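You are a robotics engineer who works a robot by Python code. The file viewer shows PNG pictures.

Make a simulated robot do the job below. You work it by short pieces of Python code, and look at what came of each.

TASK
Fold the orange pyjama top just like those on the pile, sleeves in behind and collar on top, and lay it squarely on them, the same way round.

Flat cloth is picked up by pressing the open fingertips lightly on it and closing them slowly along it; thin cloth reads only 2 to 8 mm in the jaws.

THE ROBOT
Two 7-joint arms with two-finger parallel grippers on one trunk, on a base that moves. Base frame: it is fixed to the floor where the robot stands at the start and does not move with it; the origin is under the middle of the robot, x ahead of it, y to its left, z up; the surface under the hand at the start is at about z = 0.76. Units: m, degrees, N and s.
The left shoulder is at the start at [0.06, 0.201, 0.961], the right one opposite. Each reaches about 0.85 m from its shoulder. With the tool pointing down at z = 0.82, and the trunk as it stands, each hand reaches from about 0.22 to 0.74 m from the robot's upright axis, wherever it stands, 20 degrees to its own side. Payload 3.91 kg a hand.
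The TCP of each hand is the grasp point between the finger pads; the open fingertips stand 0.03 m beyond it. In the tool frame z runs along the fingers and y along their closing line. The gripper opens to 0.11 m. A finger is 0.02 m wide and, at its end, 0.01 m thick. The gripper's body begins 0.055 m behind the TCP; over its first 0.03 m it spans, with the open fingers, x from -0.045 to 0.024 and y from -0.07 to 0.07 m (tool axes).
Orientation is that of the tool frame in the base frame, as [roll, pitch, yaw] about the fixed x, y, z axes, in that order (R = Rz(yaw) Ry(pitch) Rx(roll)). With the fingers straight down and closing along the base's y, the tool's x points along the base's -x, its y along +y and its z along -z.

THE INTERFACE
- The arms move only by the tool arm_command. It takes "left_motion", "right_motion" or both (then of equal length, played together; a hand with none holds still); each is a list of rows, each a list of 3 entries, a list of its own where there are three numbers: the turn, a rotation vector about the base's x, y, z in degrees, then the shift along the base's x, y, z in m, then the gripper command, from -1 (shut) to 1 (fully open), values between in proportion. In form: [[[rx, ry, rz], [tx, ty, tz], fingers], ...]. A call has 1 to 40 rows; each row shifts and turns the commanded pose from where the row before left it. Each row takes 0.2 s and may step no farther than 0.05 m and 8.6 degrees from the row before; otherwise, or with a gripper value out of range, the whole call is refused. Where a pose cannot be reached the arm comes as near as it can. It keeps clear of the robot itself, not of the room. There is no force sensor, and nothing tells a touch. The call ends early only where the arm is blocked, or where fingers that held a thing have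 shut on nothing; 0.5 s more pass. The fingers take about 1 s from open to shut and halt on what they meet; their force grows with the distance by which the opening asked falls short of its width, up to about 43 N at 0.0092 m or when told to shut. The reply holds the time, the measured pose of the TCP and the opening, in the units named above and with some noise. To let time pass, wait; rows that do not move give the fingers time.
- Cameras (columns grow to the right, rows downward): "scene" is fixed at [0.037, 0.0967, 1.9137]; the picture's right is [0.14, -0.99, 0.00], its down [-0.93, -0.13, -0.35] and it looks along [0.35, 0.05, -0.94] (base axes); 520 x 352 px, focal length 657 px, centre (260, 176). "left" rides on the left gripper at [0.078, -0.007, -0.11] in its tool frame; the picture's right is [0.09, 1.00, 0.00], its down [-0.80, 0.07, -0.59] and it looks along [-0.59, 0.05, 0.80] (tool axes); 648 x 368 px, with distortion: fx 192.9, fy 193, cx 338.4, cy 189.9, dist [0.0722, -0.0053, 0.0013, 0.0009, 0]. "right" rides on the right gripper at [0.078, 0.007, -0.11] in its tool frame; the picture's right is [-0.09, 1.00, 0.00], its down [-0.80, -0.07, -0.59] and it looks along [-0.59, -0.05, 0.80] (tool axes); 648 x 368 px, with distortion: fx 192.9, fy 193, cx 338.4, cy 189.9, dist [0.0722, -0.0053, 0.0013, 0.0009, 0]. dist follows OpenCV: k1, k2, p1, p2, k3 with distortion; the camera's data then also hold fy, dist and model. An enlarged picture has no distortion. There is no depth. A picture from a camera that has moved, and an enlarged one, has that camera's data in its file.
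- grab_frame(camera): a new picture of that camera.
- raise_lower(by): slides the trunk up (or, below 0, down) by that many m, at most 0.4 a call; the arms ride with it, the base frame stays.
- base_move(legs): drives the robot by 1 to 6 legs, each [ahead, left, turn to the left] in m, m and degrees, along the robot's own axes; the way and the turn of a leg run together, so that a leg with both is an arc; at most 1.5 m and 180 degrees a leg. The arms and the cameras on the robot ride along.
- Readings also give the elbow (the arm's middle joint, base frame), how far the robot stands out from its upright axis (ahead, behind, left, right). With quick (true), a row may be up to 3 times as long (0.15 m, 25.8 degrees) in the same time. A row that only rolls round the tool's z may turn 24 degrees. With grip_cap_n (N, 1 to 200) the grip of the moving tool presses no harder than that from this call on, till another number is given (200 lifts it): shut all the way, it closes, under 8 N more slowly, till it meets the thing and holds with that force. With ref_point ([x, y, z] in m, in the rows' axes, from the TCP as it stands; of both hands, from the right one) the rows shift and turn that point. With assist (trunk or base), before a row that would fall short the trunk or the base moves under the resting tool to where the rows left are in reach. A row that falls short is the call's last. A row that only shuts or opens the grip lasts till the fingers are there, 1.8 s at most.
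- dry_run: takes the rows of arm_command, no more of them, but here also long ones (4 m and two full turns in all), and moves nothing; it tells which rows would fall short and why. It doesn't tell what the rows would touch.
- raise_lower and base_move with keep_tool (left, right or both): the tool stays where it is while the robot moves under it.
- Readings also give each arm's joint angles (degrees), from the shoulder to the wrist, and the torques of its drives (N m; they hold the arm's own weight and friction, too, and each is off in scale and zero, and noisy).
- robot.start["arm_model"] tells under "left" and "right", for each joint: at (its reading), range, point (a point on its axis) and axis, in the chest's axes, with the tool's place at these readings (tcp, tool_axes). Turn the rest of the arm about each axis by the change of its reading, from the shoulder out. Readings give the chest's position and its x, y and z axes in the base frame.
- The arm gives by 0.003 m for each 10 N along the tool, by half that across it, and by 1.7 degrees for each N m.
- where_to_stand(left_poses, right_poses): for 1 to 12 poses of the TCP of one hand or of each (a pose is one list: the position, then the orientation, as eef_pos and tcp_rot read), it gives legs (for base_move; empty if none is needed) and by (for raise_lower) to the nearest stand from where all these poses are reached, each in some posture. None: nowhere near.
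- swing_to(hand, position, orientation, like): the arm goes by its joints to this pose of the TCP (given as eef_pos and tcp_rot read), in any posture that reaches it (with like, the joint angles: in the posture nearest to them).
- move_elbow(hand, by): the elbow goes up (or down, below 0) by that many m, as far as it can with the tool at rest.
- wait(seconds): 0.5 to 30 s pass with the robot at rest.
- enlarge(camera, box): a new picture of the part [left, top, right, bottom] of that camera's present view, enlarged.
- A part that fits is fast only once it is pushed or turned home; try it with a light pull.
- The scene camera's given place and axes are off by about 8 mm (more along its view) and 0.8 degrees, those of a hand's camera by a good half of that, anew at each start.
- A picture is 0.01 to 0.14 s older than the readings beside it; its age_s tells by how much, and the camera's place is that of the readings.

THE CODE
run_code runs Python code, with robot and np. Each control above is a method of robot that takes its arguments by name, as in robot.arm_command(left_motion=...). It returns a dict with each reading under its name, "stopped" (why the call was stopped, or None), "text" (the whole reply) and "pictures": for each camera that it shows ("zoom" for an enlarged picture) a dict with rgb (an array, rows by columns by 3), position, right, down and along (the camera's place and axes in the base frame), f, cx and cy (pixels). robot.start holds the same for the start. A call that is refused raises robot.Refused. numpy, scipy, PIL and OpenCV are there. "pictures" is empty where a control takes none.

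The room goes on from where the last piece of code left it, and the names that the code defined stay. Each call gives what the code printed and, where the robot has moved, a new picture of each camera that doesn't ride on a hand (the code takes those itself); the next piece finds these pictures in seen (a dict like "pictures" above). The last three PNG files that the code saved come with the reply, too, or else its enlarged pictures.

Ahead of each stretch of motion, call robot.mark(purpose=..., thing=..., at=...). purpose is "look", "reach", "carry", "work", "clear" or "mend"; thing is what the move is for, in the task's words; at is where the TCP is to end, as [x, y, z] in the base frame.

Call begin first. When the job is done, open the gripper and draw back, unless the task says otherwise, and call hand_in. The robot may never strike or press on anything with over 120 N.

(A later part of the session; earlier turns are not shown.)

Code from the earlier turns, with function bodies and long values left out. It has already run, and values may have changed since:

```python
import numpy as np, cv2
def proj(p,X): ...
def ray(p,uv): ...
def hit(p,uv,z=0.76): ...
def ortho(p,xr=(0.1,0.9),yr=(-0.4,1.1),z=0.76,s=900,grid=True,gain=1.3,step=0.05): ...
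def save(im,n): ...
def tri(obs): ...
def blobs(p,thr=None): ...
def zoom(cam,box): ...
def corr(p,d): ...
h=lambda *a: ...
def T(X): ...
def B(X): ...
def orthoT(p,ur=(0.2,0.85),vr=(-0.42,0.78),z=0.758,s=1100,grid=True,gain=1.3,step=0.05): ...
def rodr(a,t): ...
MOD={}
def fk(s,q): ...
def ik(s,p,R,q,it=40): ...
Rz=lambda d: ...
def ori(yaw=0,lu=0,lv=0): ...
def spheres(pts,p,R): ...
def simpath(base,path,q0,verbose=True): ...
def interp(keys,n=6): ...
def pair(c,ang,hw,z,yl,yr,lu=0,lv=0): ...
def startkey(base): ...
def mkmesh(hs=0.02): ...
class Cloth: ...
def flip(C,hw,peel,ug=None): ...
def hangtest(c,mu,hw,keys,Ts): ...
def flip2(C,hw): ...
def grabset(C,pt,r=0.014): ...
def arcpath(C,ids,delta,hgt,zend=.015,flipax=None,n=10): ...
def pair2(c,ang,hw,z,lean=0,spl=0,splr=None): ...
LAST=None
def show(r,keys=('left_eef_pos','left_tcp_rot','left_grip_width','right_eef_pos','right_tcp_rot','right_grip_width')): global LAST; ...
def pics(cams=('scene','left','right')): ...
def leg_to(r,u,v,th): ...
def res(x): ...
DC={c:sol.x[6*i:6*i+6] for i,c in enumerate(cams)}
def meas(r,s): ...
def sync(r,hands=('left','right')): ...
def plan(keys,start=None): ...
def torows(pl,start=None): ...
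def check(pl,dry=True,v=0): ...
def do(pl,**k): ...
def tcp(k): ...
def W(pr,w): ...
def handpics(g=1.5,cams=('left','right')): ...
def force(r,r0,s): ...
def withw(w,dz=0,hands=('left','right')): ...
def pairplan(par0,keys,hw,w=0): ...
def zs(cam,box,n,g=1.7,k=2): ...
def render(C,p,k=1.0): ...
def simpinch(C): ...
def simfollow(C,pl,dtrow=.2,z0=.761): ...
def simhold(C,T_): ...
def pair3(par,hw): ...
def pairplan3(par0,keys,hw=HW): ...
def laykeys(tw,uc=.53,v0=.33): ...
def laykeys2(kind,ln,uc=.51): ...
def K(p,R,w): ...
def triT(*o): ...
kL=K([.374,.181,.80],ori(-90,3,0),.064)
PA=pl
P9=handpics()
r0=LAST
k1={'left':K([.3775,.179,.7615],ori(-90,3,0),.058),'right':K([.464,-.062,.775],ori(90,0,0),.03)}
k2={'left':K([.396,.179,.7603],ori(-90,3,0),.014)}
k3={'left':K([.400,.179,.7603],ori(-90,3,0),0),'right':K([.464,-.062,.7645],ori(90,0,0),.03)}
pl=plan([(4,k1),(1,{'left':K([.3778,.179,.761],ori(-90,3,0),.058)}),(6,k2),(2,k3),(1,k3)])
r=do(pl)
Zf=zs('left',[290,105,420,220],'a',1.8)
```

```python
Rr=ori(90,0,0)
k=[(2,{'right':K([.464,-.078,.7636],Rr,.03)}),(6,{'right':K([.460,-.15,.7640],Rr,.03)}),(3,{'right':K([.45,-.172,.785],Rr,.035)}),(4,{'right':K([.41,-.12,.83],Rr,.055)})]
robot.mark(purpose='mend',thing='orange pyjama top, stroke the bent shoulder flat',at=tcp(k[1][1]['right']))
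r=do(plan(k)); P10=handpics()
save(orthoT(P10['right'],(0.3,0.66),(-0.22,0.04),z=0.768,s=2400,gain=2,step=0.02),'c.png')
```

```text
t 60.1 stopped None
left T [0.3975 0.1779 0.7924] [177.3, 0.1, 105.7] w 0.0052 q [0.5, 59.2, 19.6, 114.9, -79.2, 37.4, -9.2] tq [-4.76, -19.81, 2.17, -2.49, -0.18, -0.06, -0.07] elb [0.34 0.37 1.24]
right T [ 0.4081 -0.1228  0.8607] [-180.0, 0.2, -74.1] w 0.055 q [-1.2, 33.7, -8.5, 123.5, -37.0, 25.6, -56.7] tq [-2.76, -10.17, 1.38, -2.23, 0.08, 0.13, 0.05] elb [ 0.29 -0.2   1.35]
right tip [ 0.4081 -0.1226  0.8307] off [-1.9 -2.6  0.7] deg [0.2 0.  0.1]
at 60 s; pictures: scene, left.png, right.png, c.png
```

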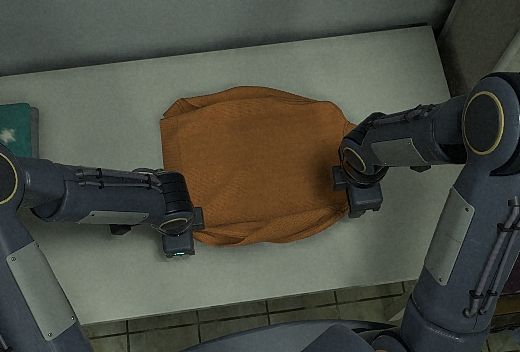

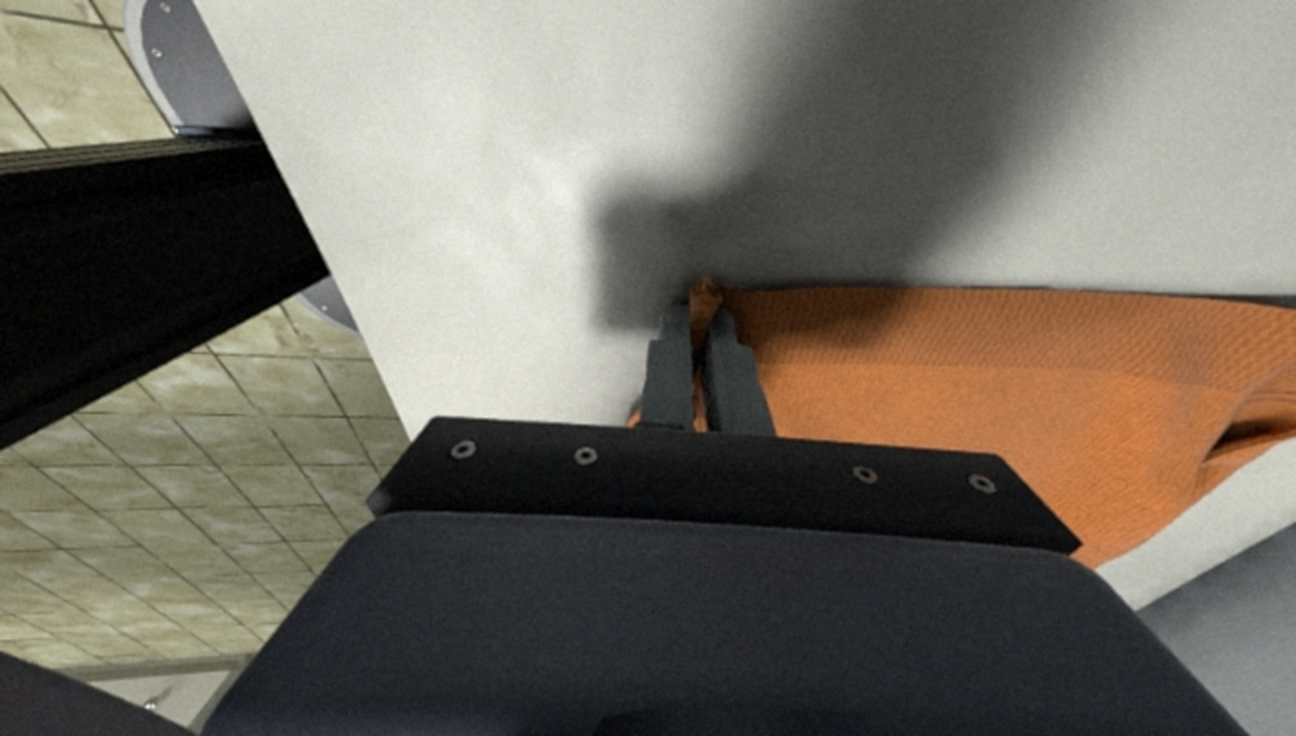

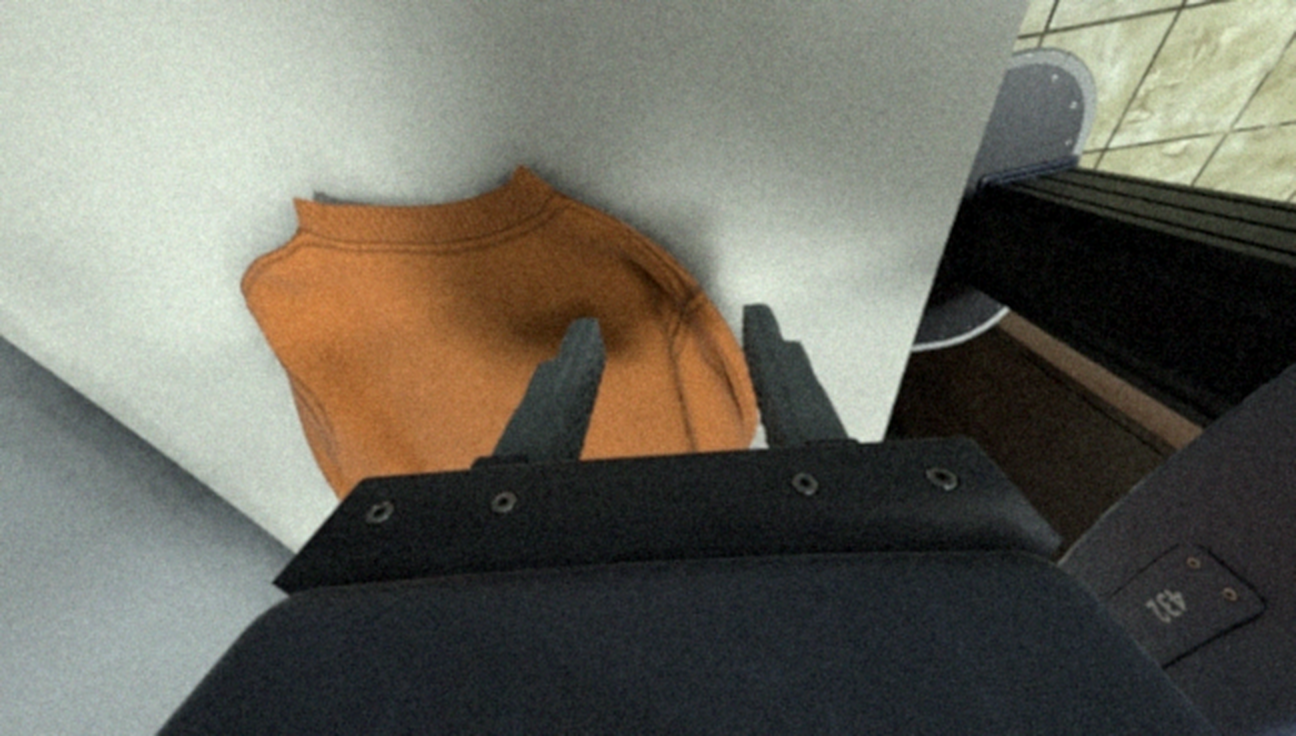

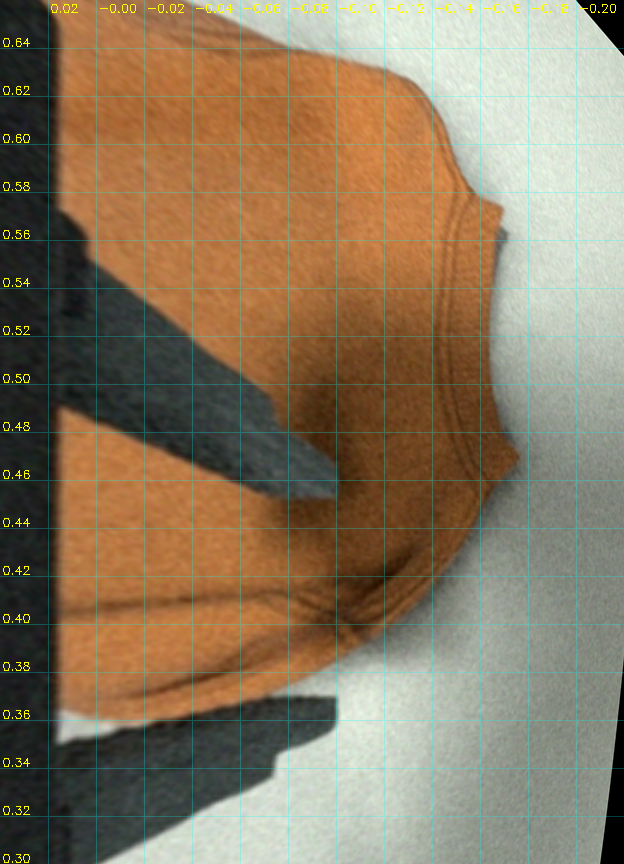

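```python
Rr=ori(90,3,0)
k=[(5,{'right':K([.381,-.052,.80],Rr,.05)}),(4,{'right':K([.380,-.05,.7618],Rr,.05)}),(1,{'right':K([.3803,-.05,.7612],Rr,.05)}),(5,{'right':K([.396,-.05,.7607],Rr,.014)}),(2,{'right':K([.400,-.05,.7607],Rr,0)}),(1,{'right':K([.400,-.05,.7607],Rr,0)})]
robot.mark(purpose='reach',thing='orange pyjama top, near upper sleeve',at=tcp(k[-1][1]['right']))
r=do(plan(k)); P11=handpics(cams=('right',))
Zs=corr(zoom('scene',[150,70,370,290]),DC['scene'])
save(orthoT(Zs,(0.28,0.75),(-0.22,0.3),z=0.765,s=2000,gain=1.6),'c.png')
```

```text
t 63.9 stopped None
left T [0.3974 0.1781 0.7924] [177.2, 0.1, 105.7] w 0.0052 q [0.5, 59.3, 19.6, 114.8, -79.3, 37.4, -9.2] tq [-4.52, -19.81, 2.03, -2.34, 0.01, 0.2, -0.08] elb [0.34 0.37 1.24]
right T [ 0.3962 -0.051   0.7944] [-177.0, 0.2, -74.0] w 0.0047 q [-20.3, 52.4, -20.0, 123.9, -42.9, 6.9, -34.8] tq [-2.22, -9.28, -0.13, -1.49, -0.02, 0.04, 0.06] elb [ 0.35 -0.08  1.31]
right tip [ 0.3978 -0.0509  0.7644] off [-2.2 -0.9  3.7] deg [0.2 0.  0.2]
at 64 s; pictures: scene, right.png, c.png
```

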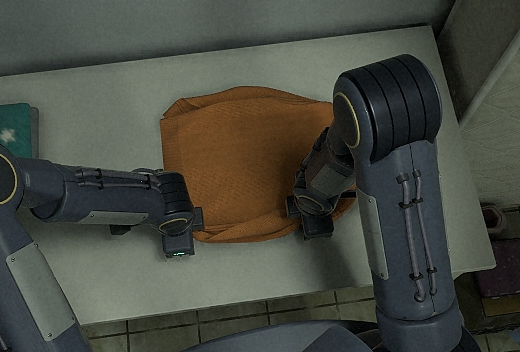

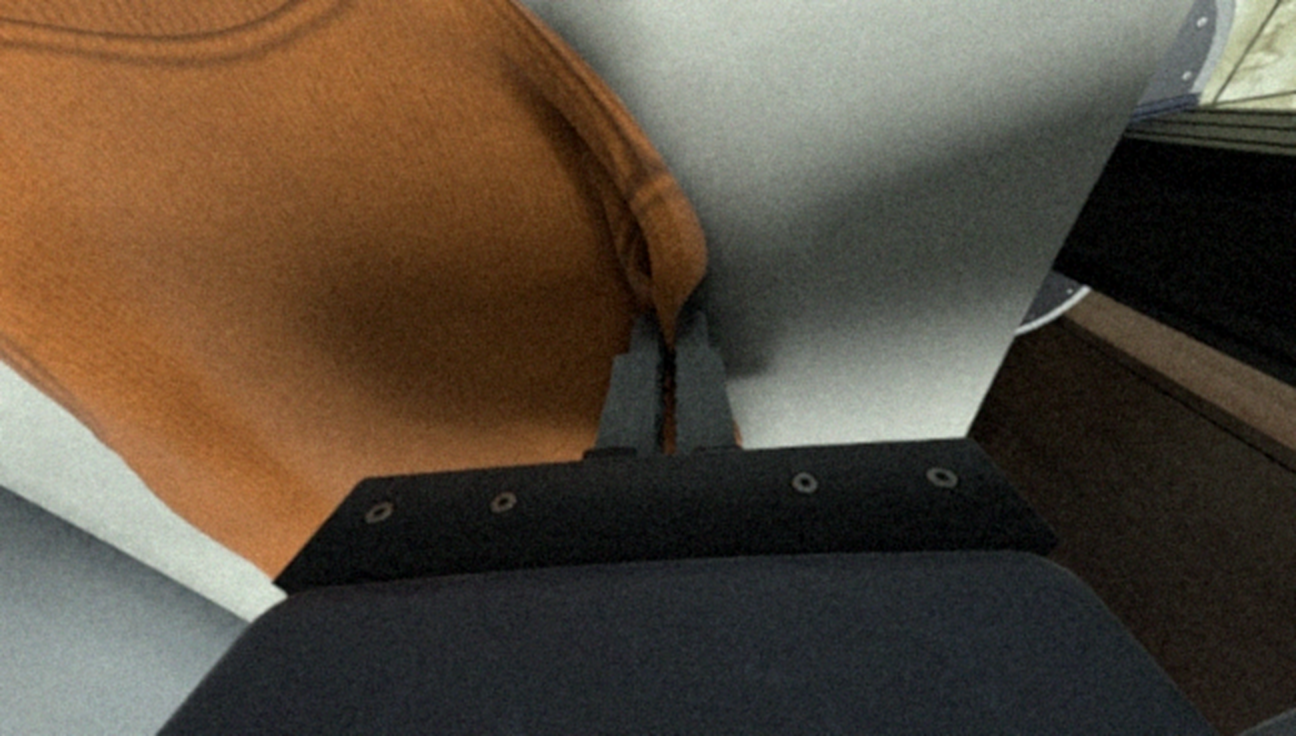

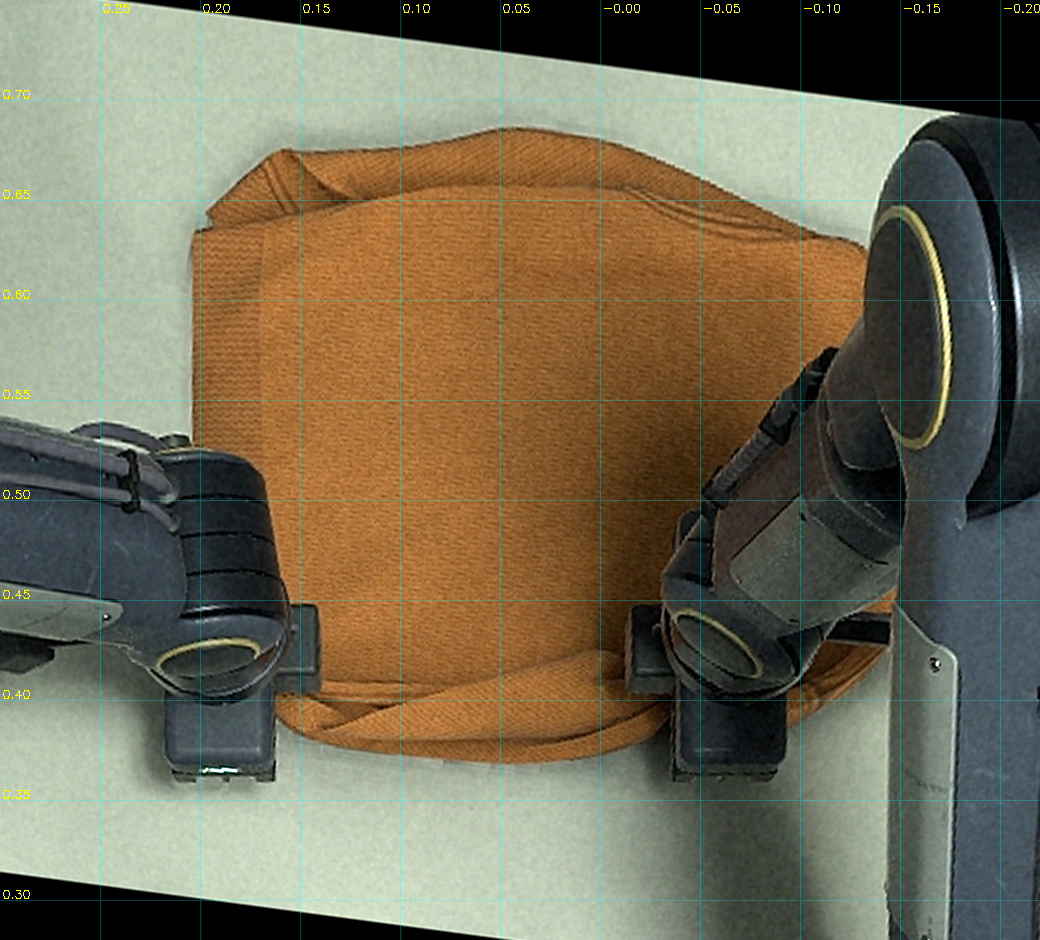

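```python
def LR(l,r_,lu,w=0,vl=.182,vr=-.053): return {'left':K([l[0],vl,l[1]],ori(-90,lu,0),w),'right':K([r_[0],vr,r_[1]],ori(90,lu,0),w)}
k=[(3,LR((.412,.785),(.414,.788),-3,0,.180,-.051)),(4,LR((.448,.812),(.458,.818),-22)),(3,LR((.459,.801),(.473,.804),-37)),(3,LR((.450,.783),(.464,.786),-42))]
pl=plan(k); check(pl,True,3); PF=pl
```

```text
left_motion 13 max step 0.015 turn 5.0
right_motion 13 max step 0.018 turn 5.0
0 err 0.000 0.000 gap 0.130 wall 0.303 0.290 [  2  59  21 113 -74  40 -15] [-15  51 -14 121 -42  14 -37] [0.34 0.37 1.24] [ 0.35 -0.11  1.31]
3 err 0.000 0.000 gap 0.132 wall 0.266 0.272 [  6  60  28 103 -58  53 -33] [ -3  48   0 111 -34  36 -50] [0.34 0.39 1.23] [ 0.35 -0.17  1.3 ]
6 err 0.000 0.000 gap 0.135 wall 0.184 0.280 [  6  67  32  83 -45  74 -48] [  3  54   7  91 -25  62 -62] [0.36 0.38 1.19] [ 0.38 -0.18  1.26]
9 err 0.000 0.000 gap 0.136 wall 0.116 0.310 [  4  79  31  62 -39  92 -57] [  5  67   7  71 -20  82 -68] [0.39 0.35 1.14] [ 0.41 -0.17  1.2 ]
12 err 0.000 0.000 gap 0.136 wall 0.109 0.319 [  4  83  29  58 -37  95 -59] [  6  71   7  67 -19  86 -69] [0.39 0.34 1.11] [ 0.42 -0.16  1.17]
model: err 0.0002 0.0002 gap 0.130 (row 0) walls 0.109 0.271
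every row is in reach
at 64 s; pictures: scene
```

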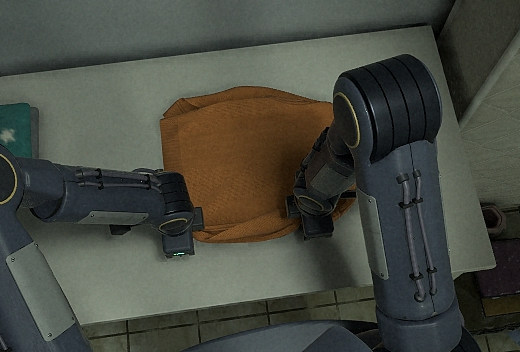

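```python
robot.mark(purpose='work',thing='orange pyjama top, fold the near side and sleeve in',at=tcp(PF['left'][-1]))
r=do(PF); P12=handpics()
def top(n='c',box=[150,70,370,290],ur=(0.3,0.74),vr=(-0.22,0.3),z=0.77,s=2200):
    Zs=corr(zoom('scene',box),DC['scene']); save(orthoT(Zs,ur,vr,z=z,s=s,gain=1.7),n+'.png'); return Zs
Zs=top()
```

```text
t 67.0 stopped None
left T [0.4692 0.1809 0.8064] [-137.9, 0.0, 105.9] w 0.0051 q [4.0, 82.4, 29.8, 59.2, -37.2, 95.0, -57.9] tq [-6.64, -26.07, 2.38, -3.64, 0.28, 0.89, -0.01] elb [0.39 0.35 1.12]
right T [ 0.4826 -0.0546  0.8091] [137.9, -0.1, -74.3] w 0.0044 q [6.0, 70.2, 6.5, 68.6, -18.4, 84.8, -69.3] tq [-5.03, -16.92, 2.53, -2.92, 0.29, 0.69, 0.05] elb [ 0.42 -0.16  1.18]
left tip [0.4491 0.1809 0.7841] off [-0.9 -1.1  1.1] deg [-0.   0.1  0.1]
right tip [ 0.4625 -0.0546  0.7868] off [-1.5 -1.6  0.8] deg [-0.1  0.1 -0.1]
at 67 s; pictures: scene, left.png, right.png, c.png
```

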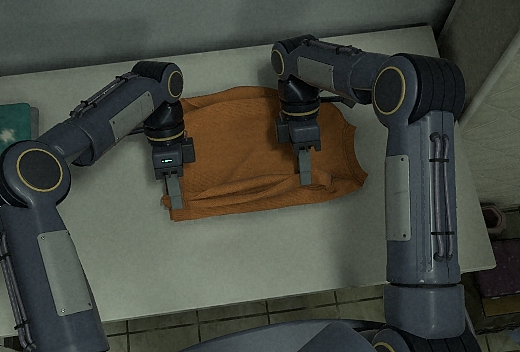

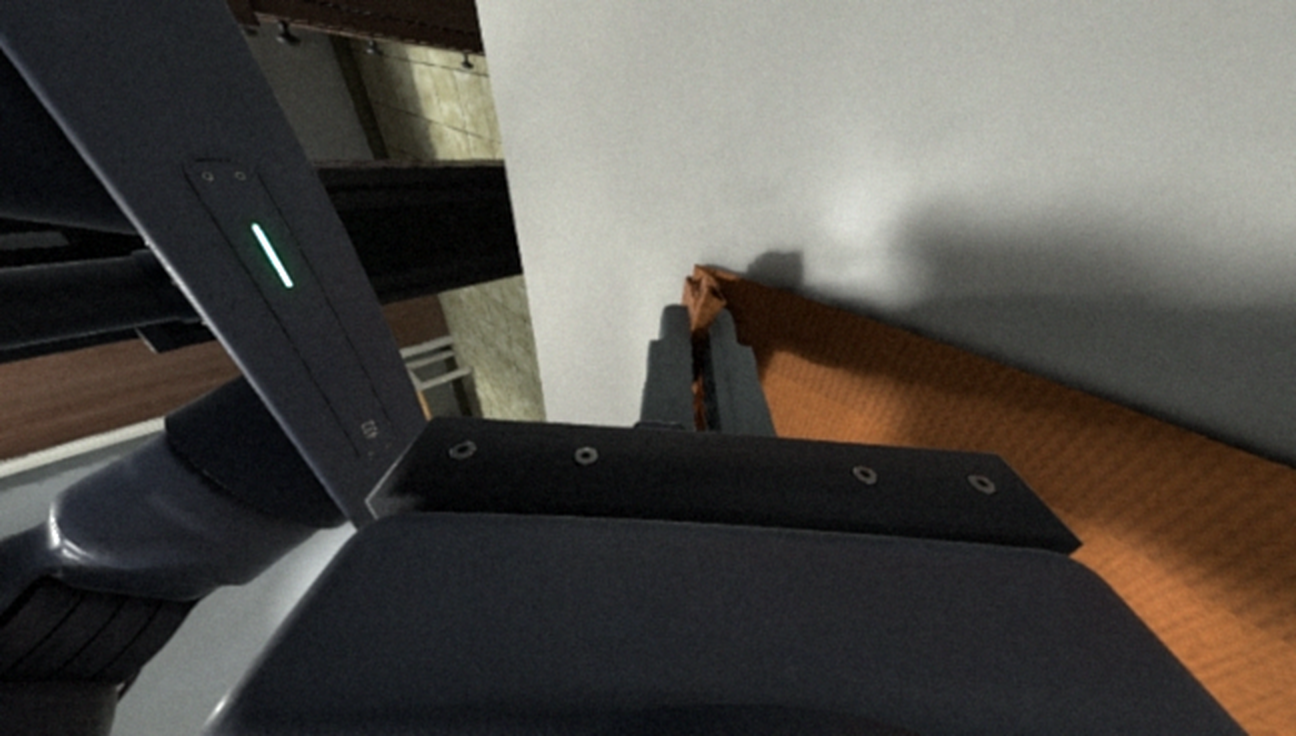

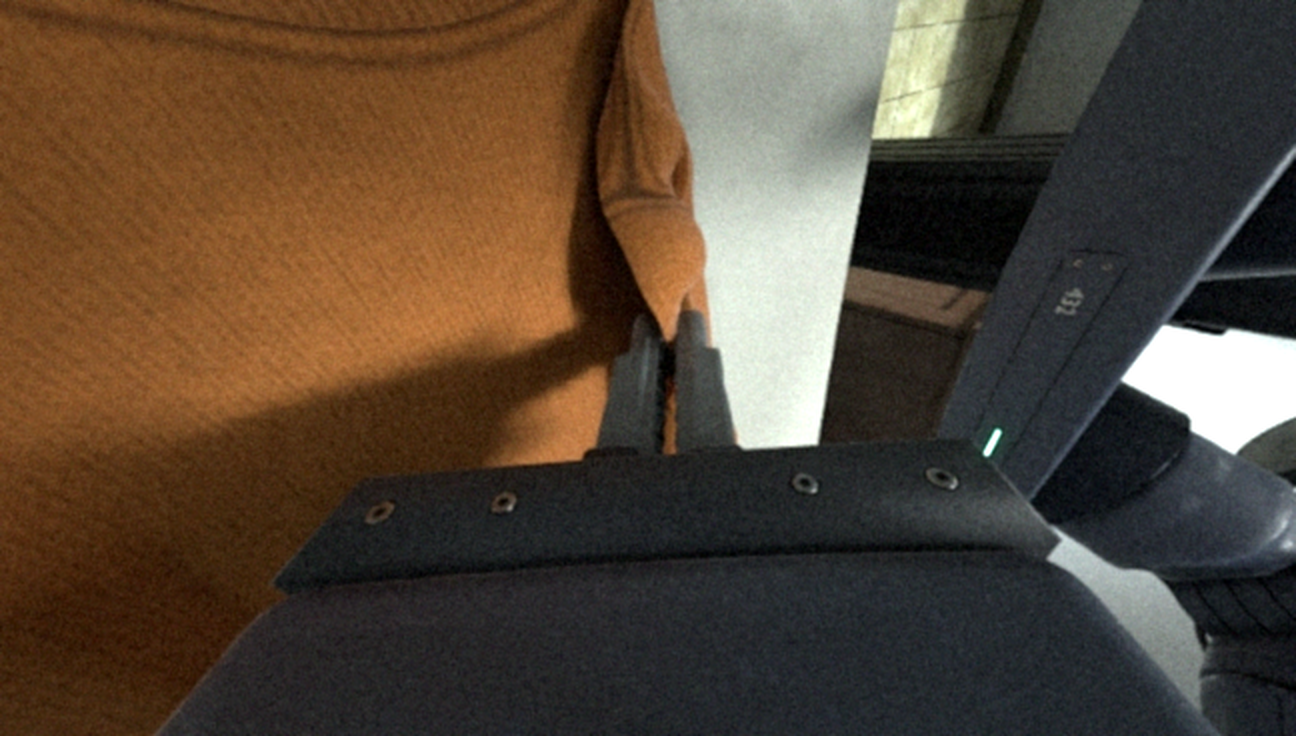

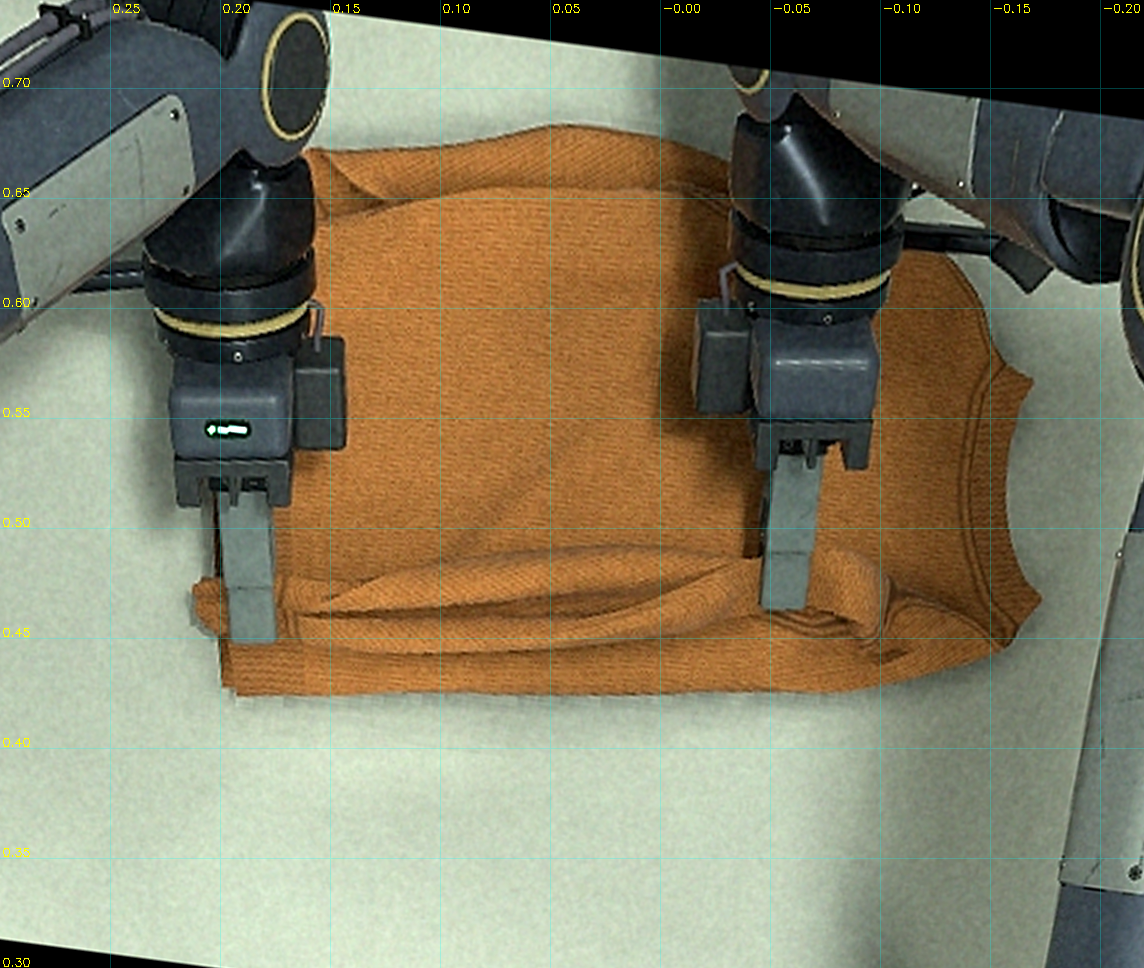

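```python
k=[(2,LR((.454,.781),(.476,.784),-44)),(3,LR((.460,.785),(.481,.788),-44,.022)),(3,LR((.495,.812),(.515,.816),-40,.03)),(7,LR((.62,.825),(.62,.825),-8,.055,.18,-.055)),(3,LR((.643,.805),(.645,.805),-3,.058,.178,-.055))]
pl=plan(k); check(pl,True,3); PF=pl
```

```text
left_motion 18 max step 0.019 turn 4.6
right_motion 18 max step 0.018 turn 4.6
0 err 0.000 0.000 gap 0.136 wall 0.098 0.322 [  4  84  29  56 -37  97 -59] [  6  73   6  64 -18  88 -70] [0.39 0.34 1.11] [ 0.43 -0.16  1.16]
3 err 0.000 0.000 gap 0.136 wall 0.088 0.328 [  3  85  29  53 -36  99 -61] [  6  74   6  60 -18  91 -71] [0.39 0.33 1.1 ] [ 0.43 -0.16  1.16]
6 err 0.000 0.000 gap 0.136 wall 0.074 0.336 [  1  84  29  50 -36 101 -62] [  5  73   6  57 -18  93 -71] [0.39 0.33 1.12] [ 0.42 -0.15  1.17]
9 err 0.000 0.000 gap 0.136 wall 0.065 0.344 [ -1  81  28  46 -38  96 -64] [  3  70   6  56 -20  87 -72] [0.39 0.32 1.13] [ 0.42 -0.15  1.19]
12 err 0.000 0.000 gap 0.136 wall 0.067 0.352 [ -3  80  27  42 -42  87 -66] [  2  66   5  58 -23  76 -71] [0.39 0.31 1.15] [ 0.41 -0.15  1.21]
15 err 0.000 0.000 gap 0.135 wall 0.062 0.351 [ -4  78  26  44 -46  77 -64] [  1  64   4  61 -26  65 -70] [0.39 0.31 1.15] [ 0.41 -0.15  1.22]
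model: err 0.0002 0.0002 gap 0.133 (row 17) walls 0.053 0.322
every row is in reach
at 67 s; pictures: scene
```

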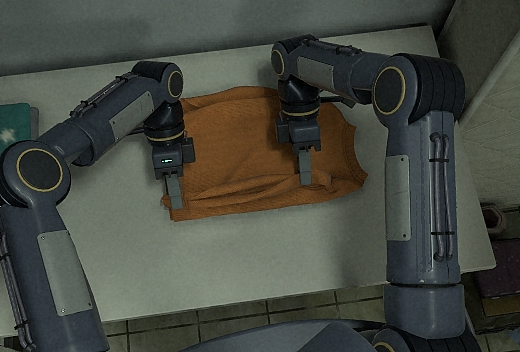

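```python
robot.mark(purpose='clear',thing='orange pyjama top, near side',at=tcp(PF['left'][7]))
r=do({s:PF[s][:8] for s in PF})
robot.mark(purpose='reach',thing='orange pyjama top, far side and sleeve',at=tcp(PF['left'][-1]))
r=do({s:PF[s][8:] for s in PF}); P13=handpics(); Zs=top()
```

```text
t 69.3 stopped None
left T [0.5138 0.1814 0.8361] [-139.9, -0.2, 106.0] w 0.0304 q [0.1, 83.5, 29.8, 46.7, -37.0, 102.2, -62.1] tq [-6.98, -28.43, 2.33, -3.72, 0.42, 0.56, 0.01] elb [0.39 0.32 1.12]
right T [ 0.5335 -0.0547  0.8401] [139.6, 0.0, -74.3] w 0.0299 q [4.5, 72.1, 6.8, 55.4, -18.3, 94.3, -71.6] tq [-6.18, -18.21, 2.11, -3.68, 0.22, 0.62, 0.13] elb [ 0.42 -0.15  1.17]
left tip [0.4945 0.1814 0.8132] off [-0.5 -0.6  1.2] deg [0.2 0.1 0.2]
right tip [ 0.514  -0.0547  0.8173] off [-1.  -1.7  1.3] deg [ 0.   0.4 -0.1]
t 72.4 stopped None
left T [0.6436 0.1765 0.8361] [-176.8, 0.4, 105.8] w 0.0584 q [-2.7, 79.6, 28.2, 44.8, -49.4, 73.4, -63.0] tq [-7.2, -30.06, 2.15, -4.6, -0.07, -0.04, 0.0] elb [0.39 0.31 1.14]
right T [ 0.6461 -0.0568  0.8356] [176.7, -0.1, -74.3] w 0.0582 q [2.1, 65.5, 4.5, 60.3, -27.7, 60.6, -69.0] tq [-6.26, -18.38, 2.07, -4.72, 0.01, 0.12, 0.09] elb [ 0.41 -0.15  1.21]
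left tip [0.6419 0.1763 0.8061] off [-1.1 -1.7  1.1] deg [-0.4  0.2 -0. ]
right tip [ 0.6443 -0.0568  0.8056] off [-0.7 -1.8  0.6] deg [-0.1  0.3 -0.1]
at 72 s; pictures: scene, left.png, right.png, c.png
```

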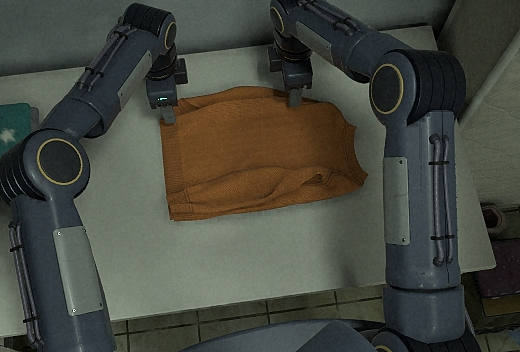

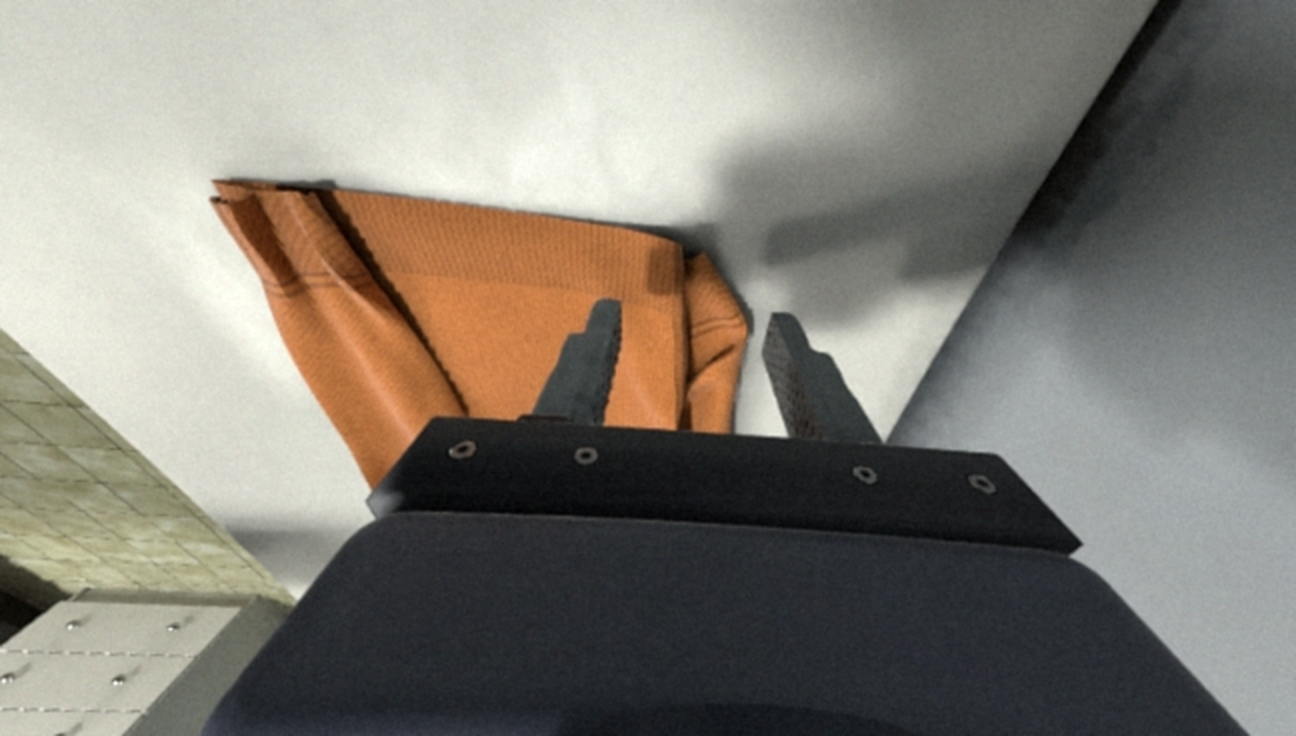

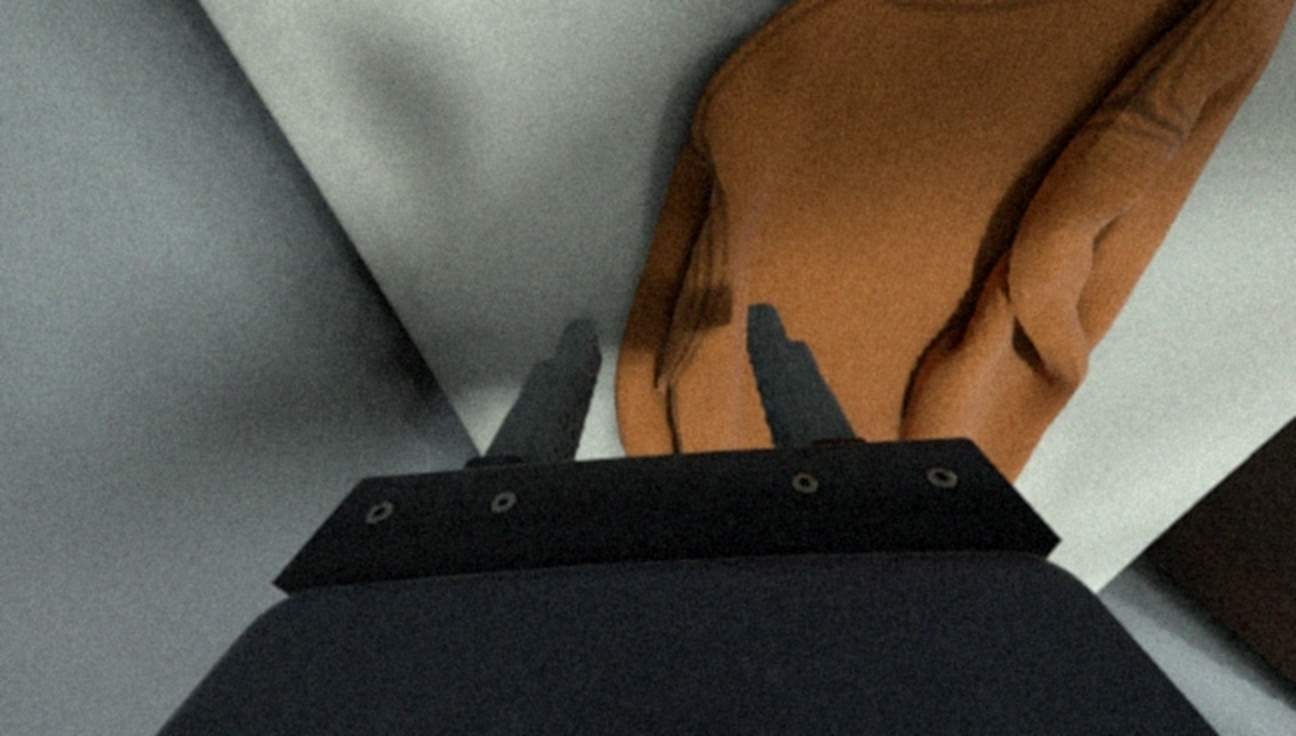

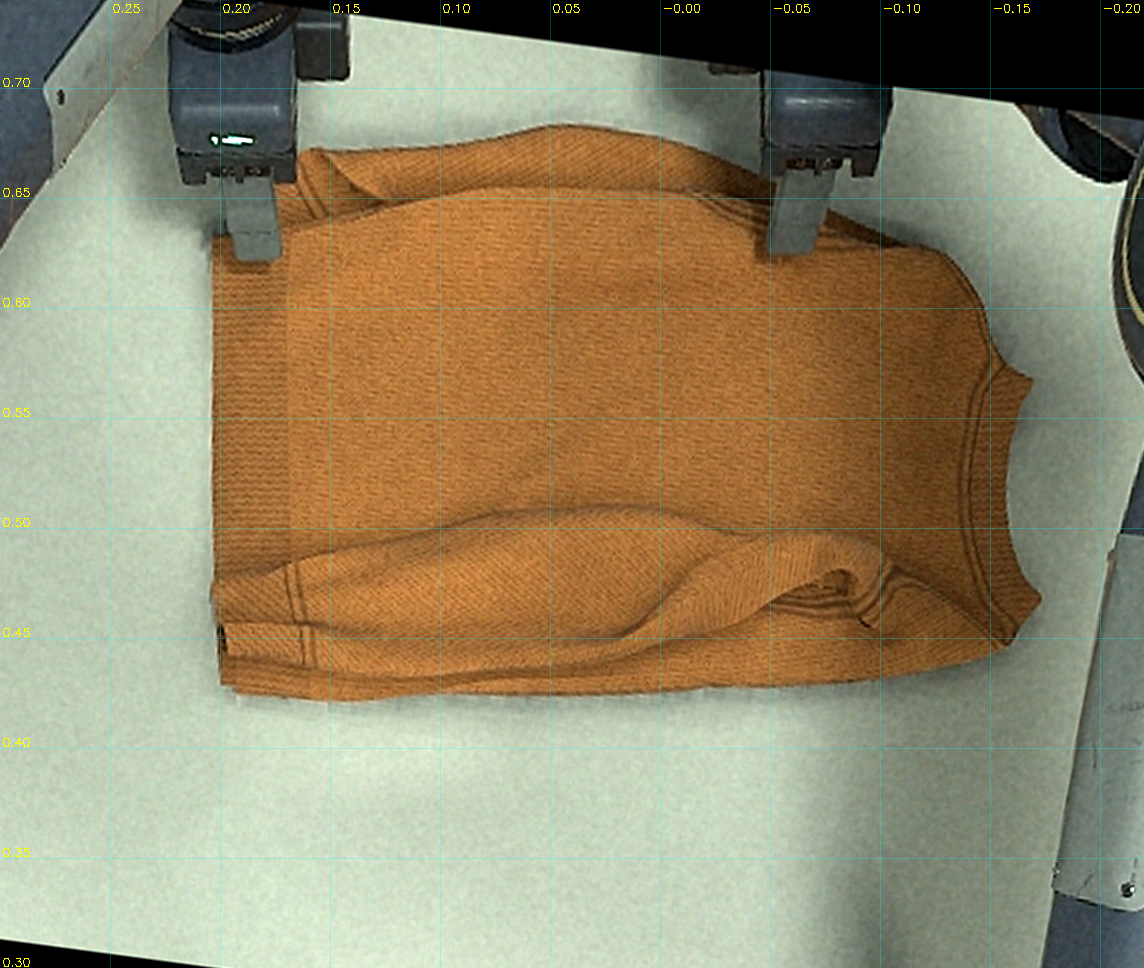

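```python
Zf=zs('left',[290,100,420,220],'a',1.8); Zg=zoom('right',[280,20,420,230]); Zg=corr(Zg,DC['right'])
save(orthoT(Zf,(0.56,0.70),(0.10,0.24),z=0.772,s=5000,gain=1.8,step=0.01),'b.png')
save(orthoT(Zg,(0.54,0.70),(-0.16,0.02),z=0.772,s=5000,gain=2.2,step=0.01),'c.png')
```

```text
at 72 s; pictures: a.png, b.png, c.png
```

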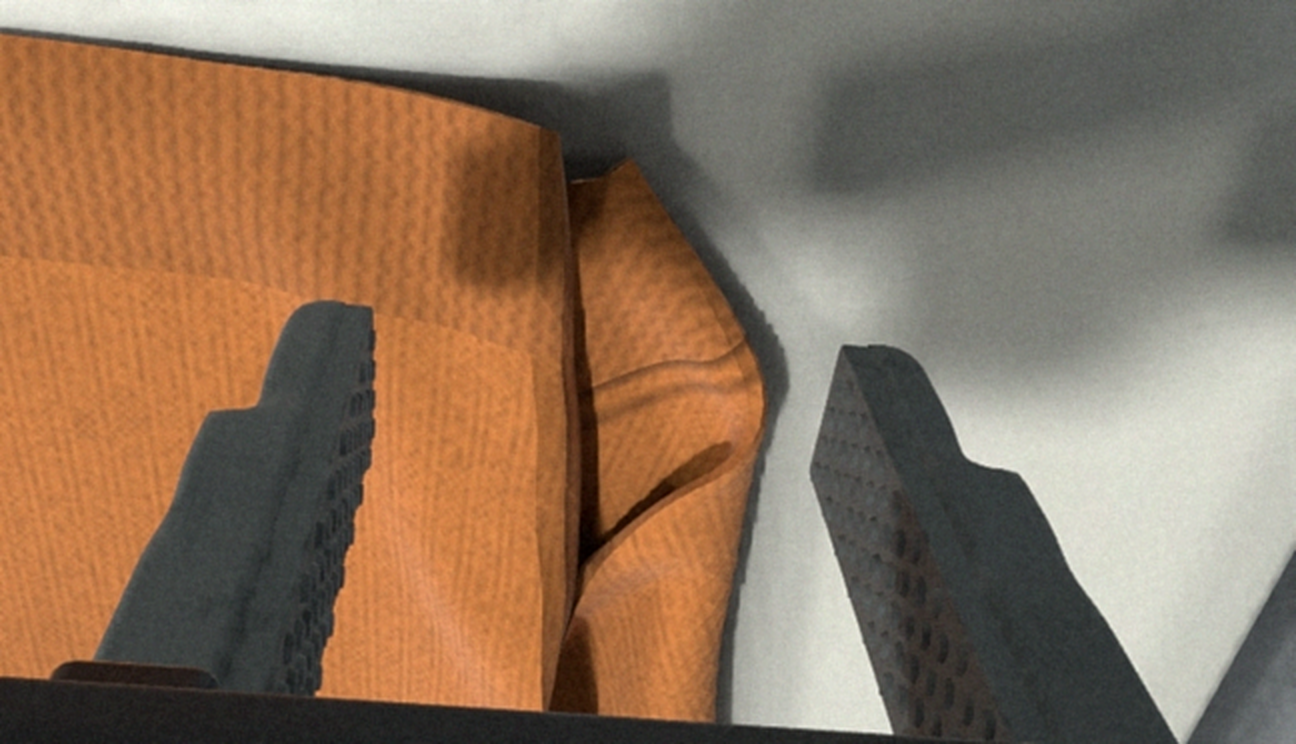

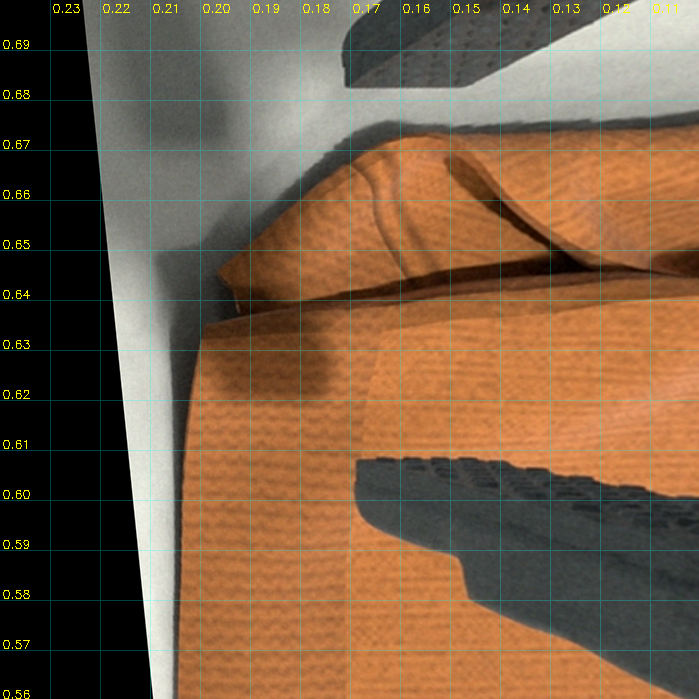

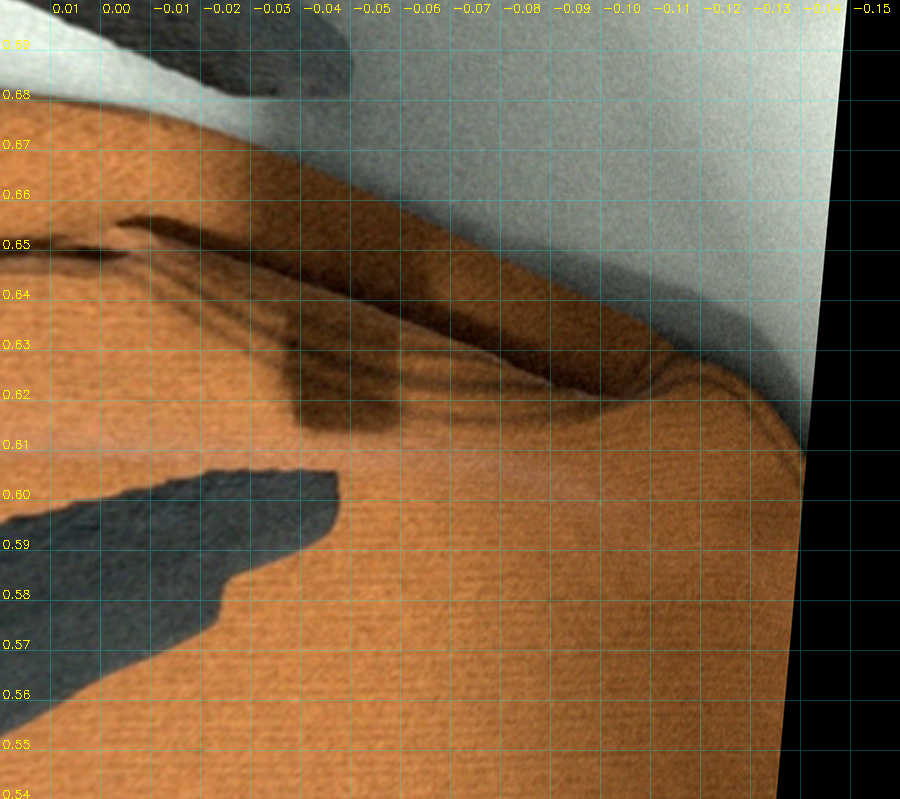

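```python
def LR2(ul,ur,z,lu,wl,wr,vl=.175,vr=-.054,zr=None): return {'left':K([ul,vl,z],ori(-90,lu,0),wl),'right':K([ur,vr,z if zr is None else zr],ori(90,lu,0),wr)}
k=[(4,LR2(.6495,.648,.762,-3,.061,.05)),(1,LR2(.6492,.6477,.7612,-3,.061,.05)),(6,LR2(.627,.631,.7606,-3,.014,.014)),(2,LR2(.623,.627,.7606,-3,0,0)),(1,LR2(.623,.627,.7606,-3,0,0))]
pl=plan(k); check(pl,False)
r=do(pl); P14=handpics(); Zs=top()
```

```text
left_motion 14 max step 0.017 turn 0.0
right_motion 14 max step 0.017 turn 0.0
model: err 0.0002 0.0002 gap 0.129 (row 5) walls 0.049 0.343
t 75.3 stopped None
left T [0.6241 0.1737 0.7937] [-177.0, 0.4, 105.7] w 0.0046 q [-0.4, 81.2, 28.1, 51.1, -52.6, 67.5, -59.1] tq [-5.69, -24.06, 1.55, -2.91, 0.01, 0.24, 0.02] elb [0.39 0.32 1.13]
right T [ 0.6291 -0.0556  0.7944] [177.2, 0.1, -74.4] w 0.0085 q [2.9, 67.6, 3.3, 64.9, -28.9, 53.4, -67.0] tq [-5.11, -15.15, 0.95, -1.89, 0.04, 0.32, 0.15] elb [ 0.41 -0.15  1.2 ]
left tip [0.6225 0.1735 0.7637] off [-0.5 -1.5  3.1] deg [-0.4  0.  -0.1]
right tip [ 0.6277 -0.0555  0.7644] off [ 0.7 -1.5  3.8] deg [ 0.1 -0.2 -0.2]
at 75 s; pictures: scene, left.png, right.png, c.png
```

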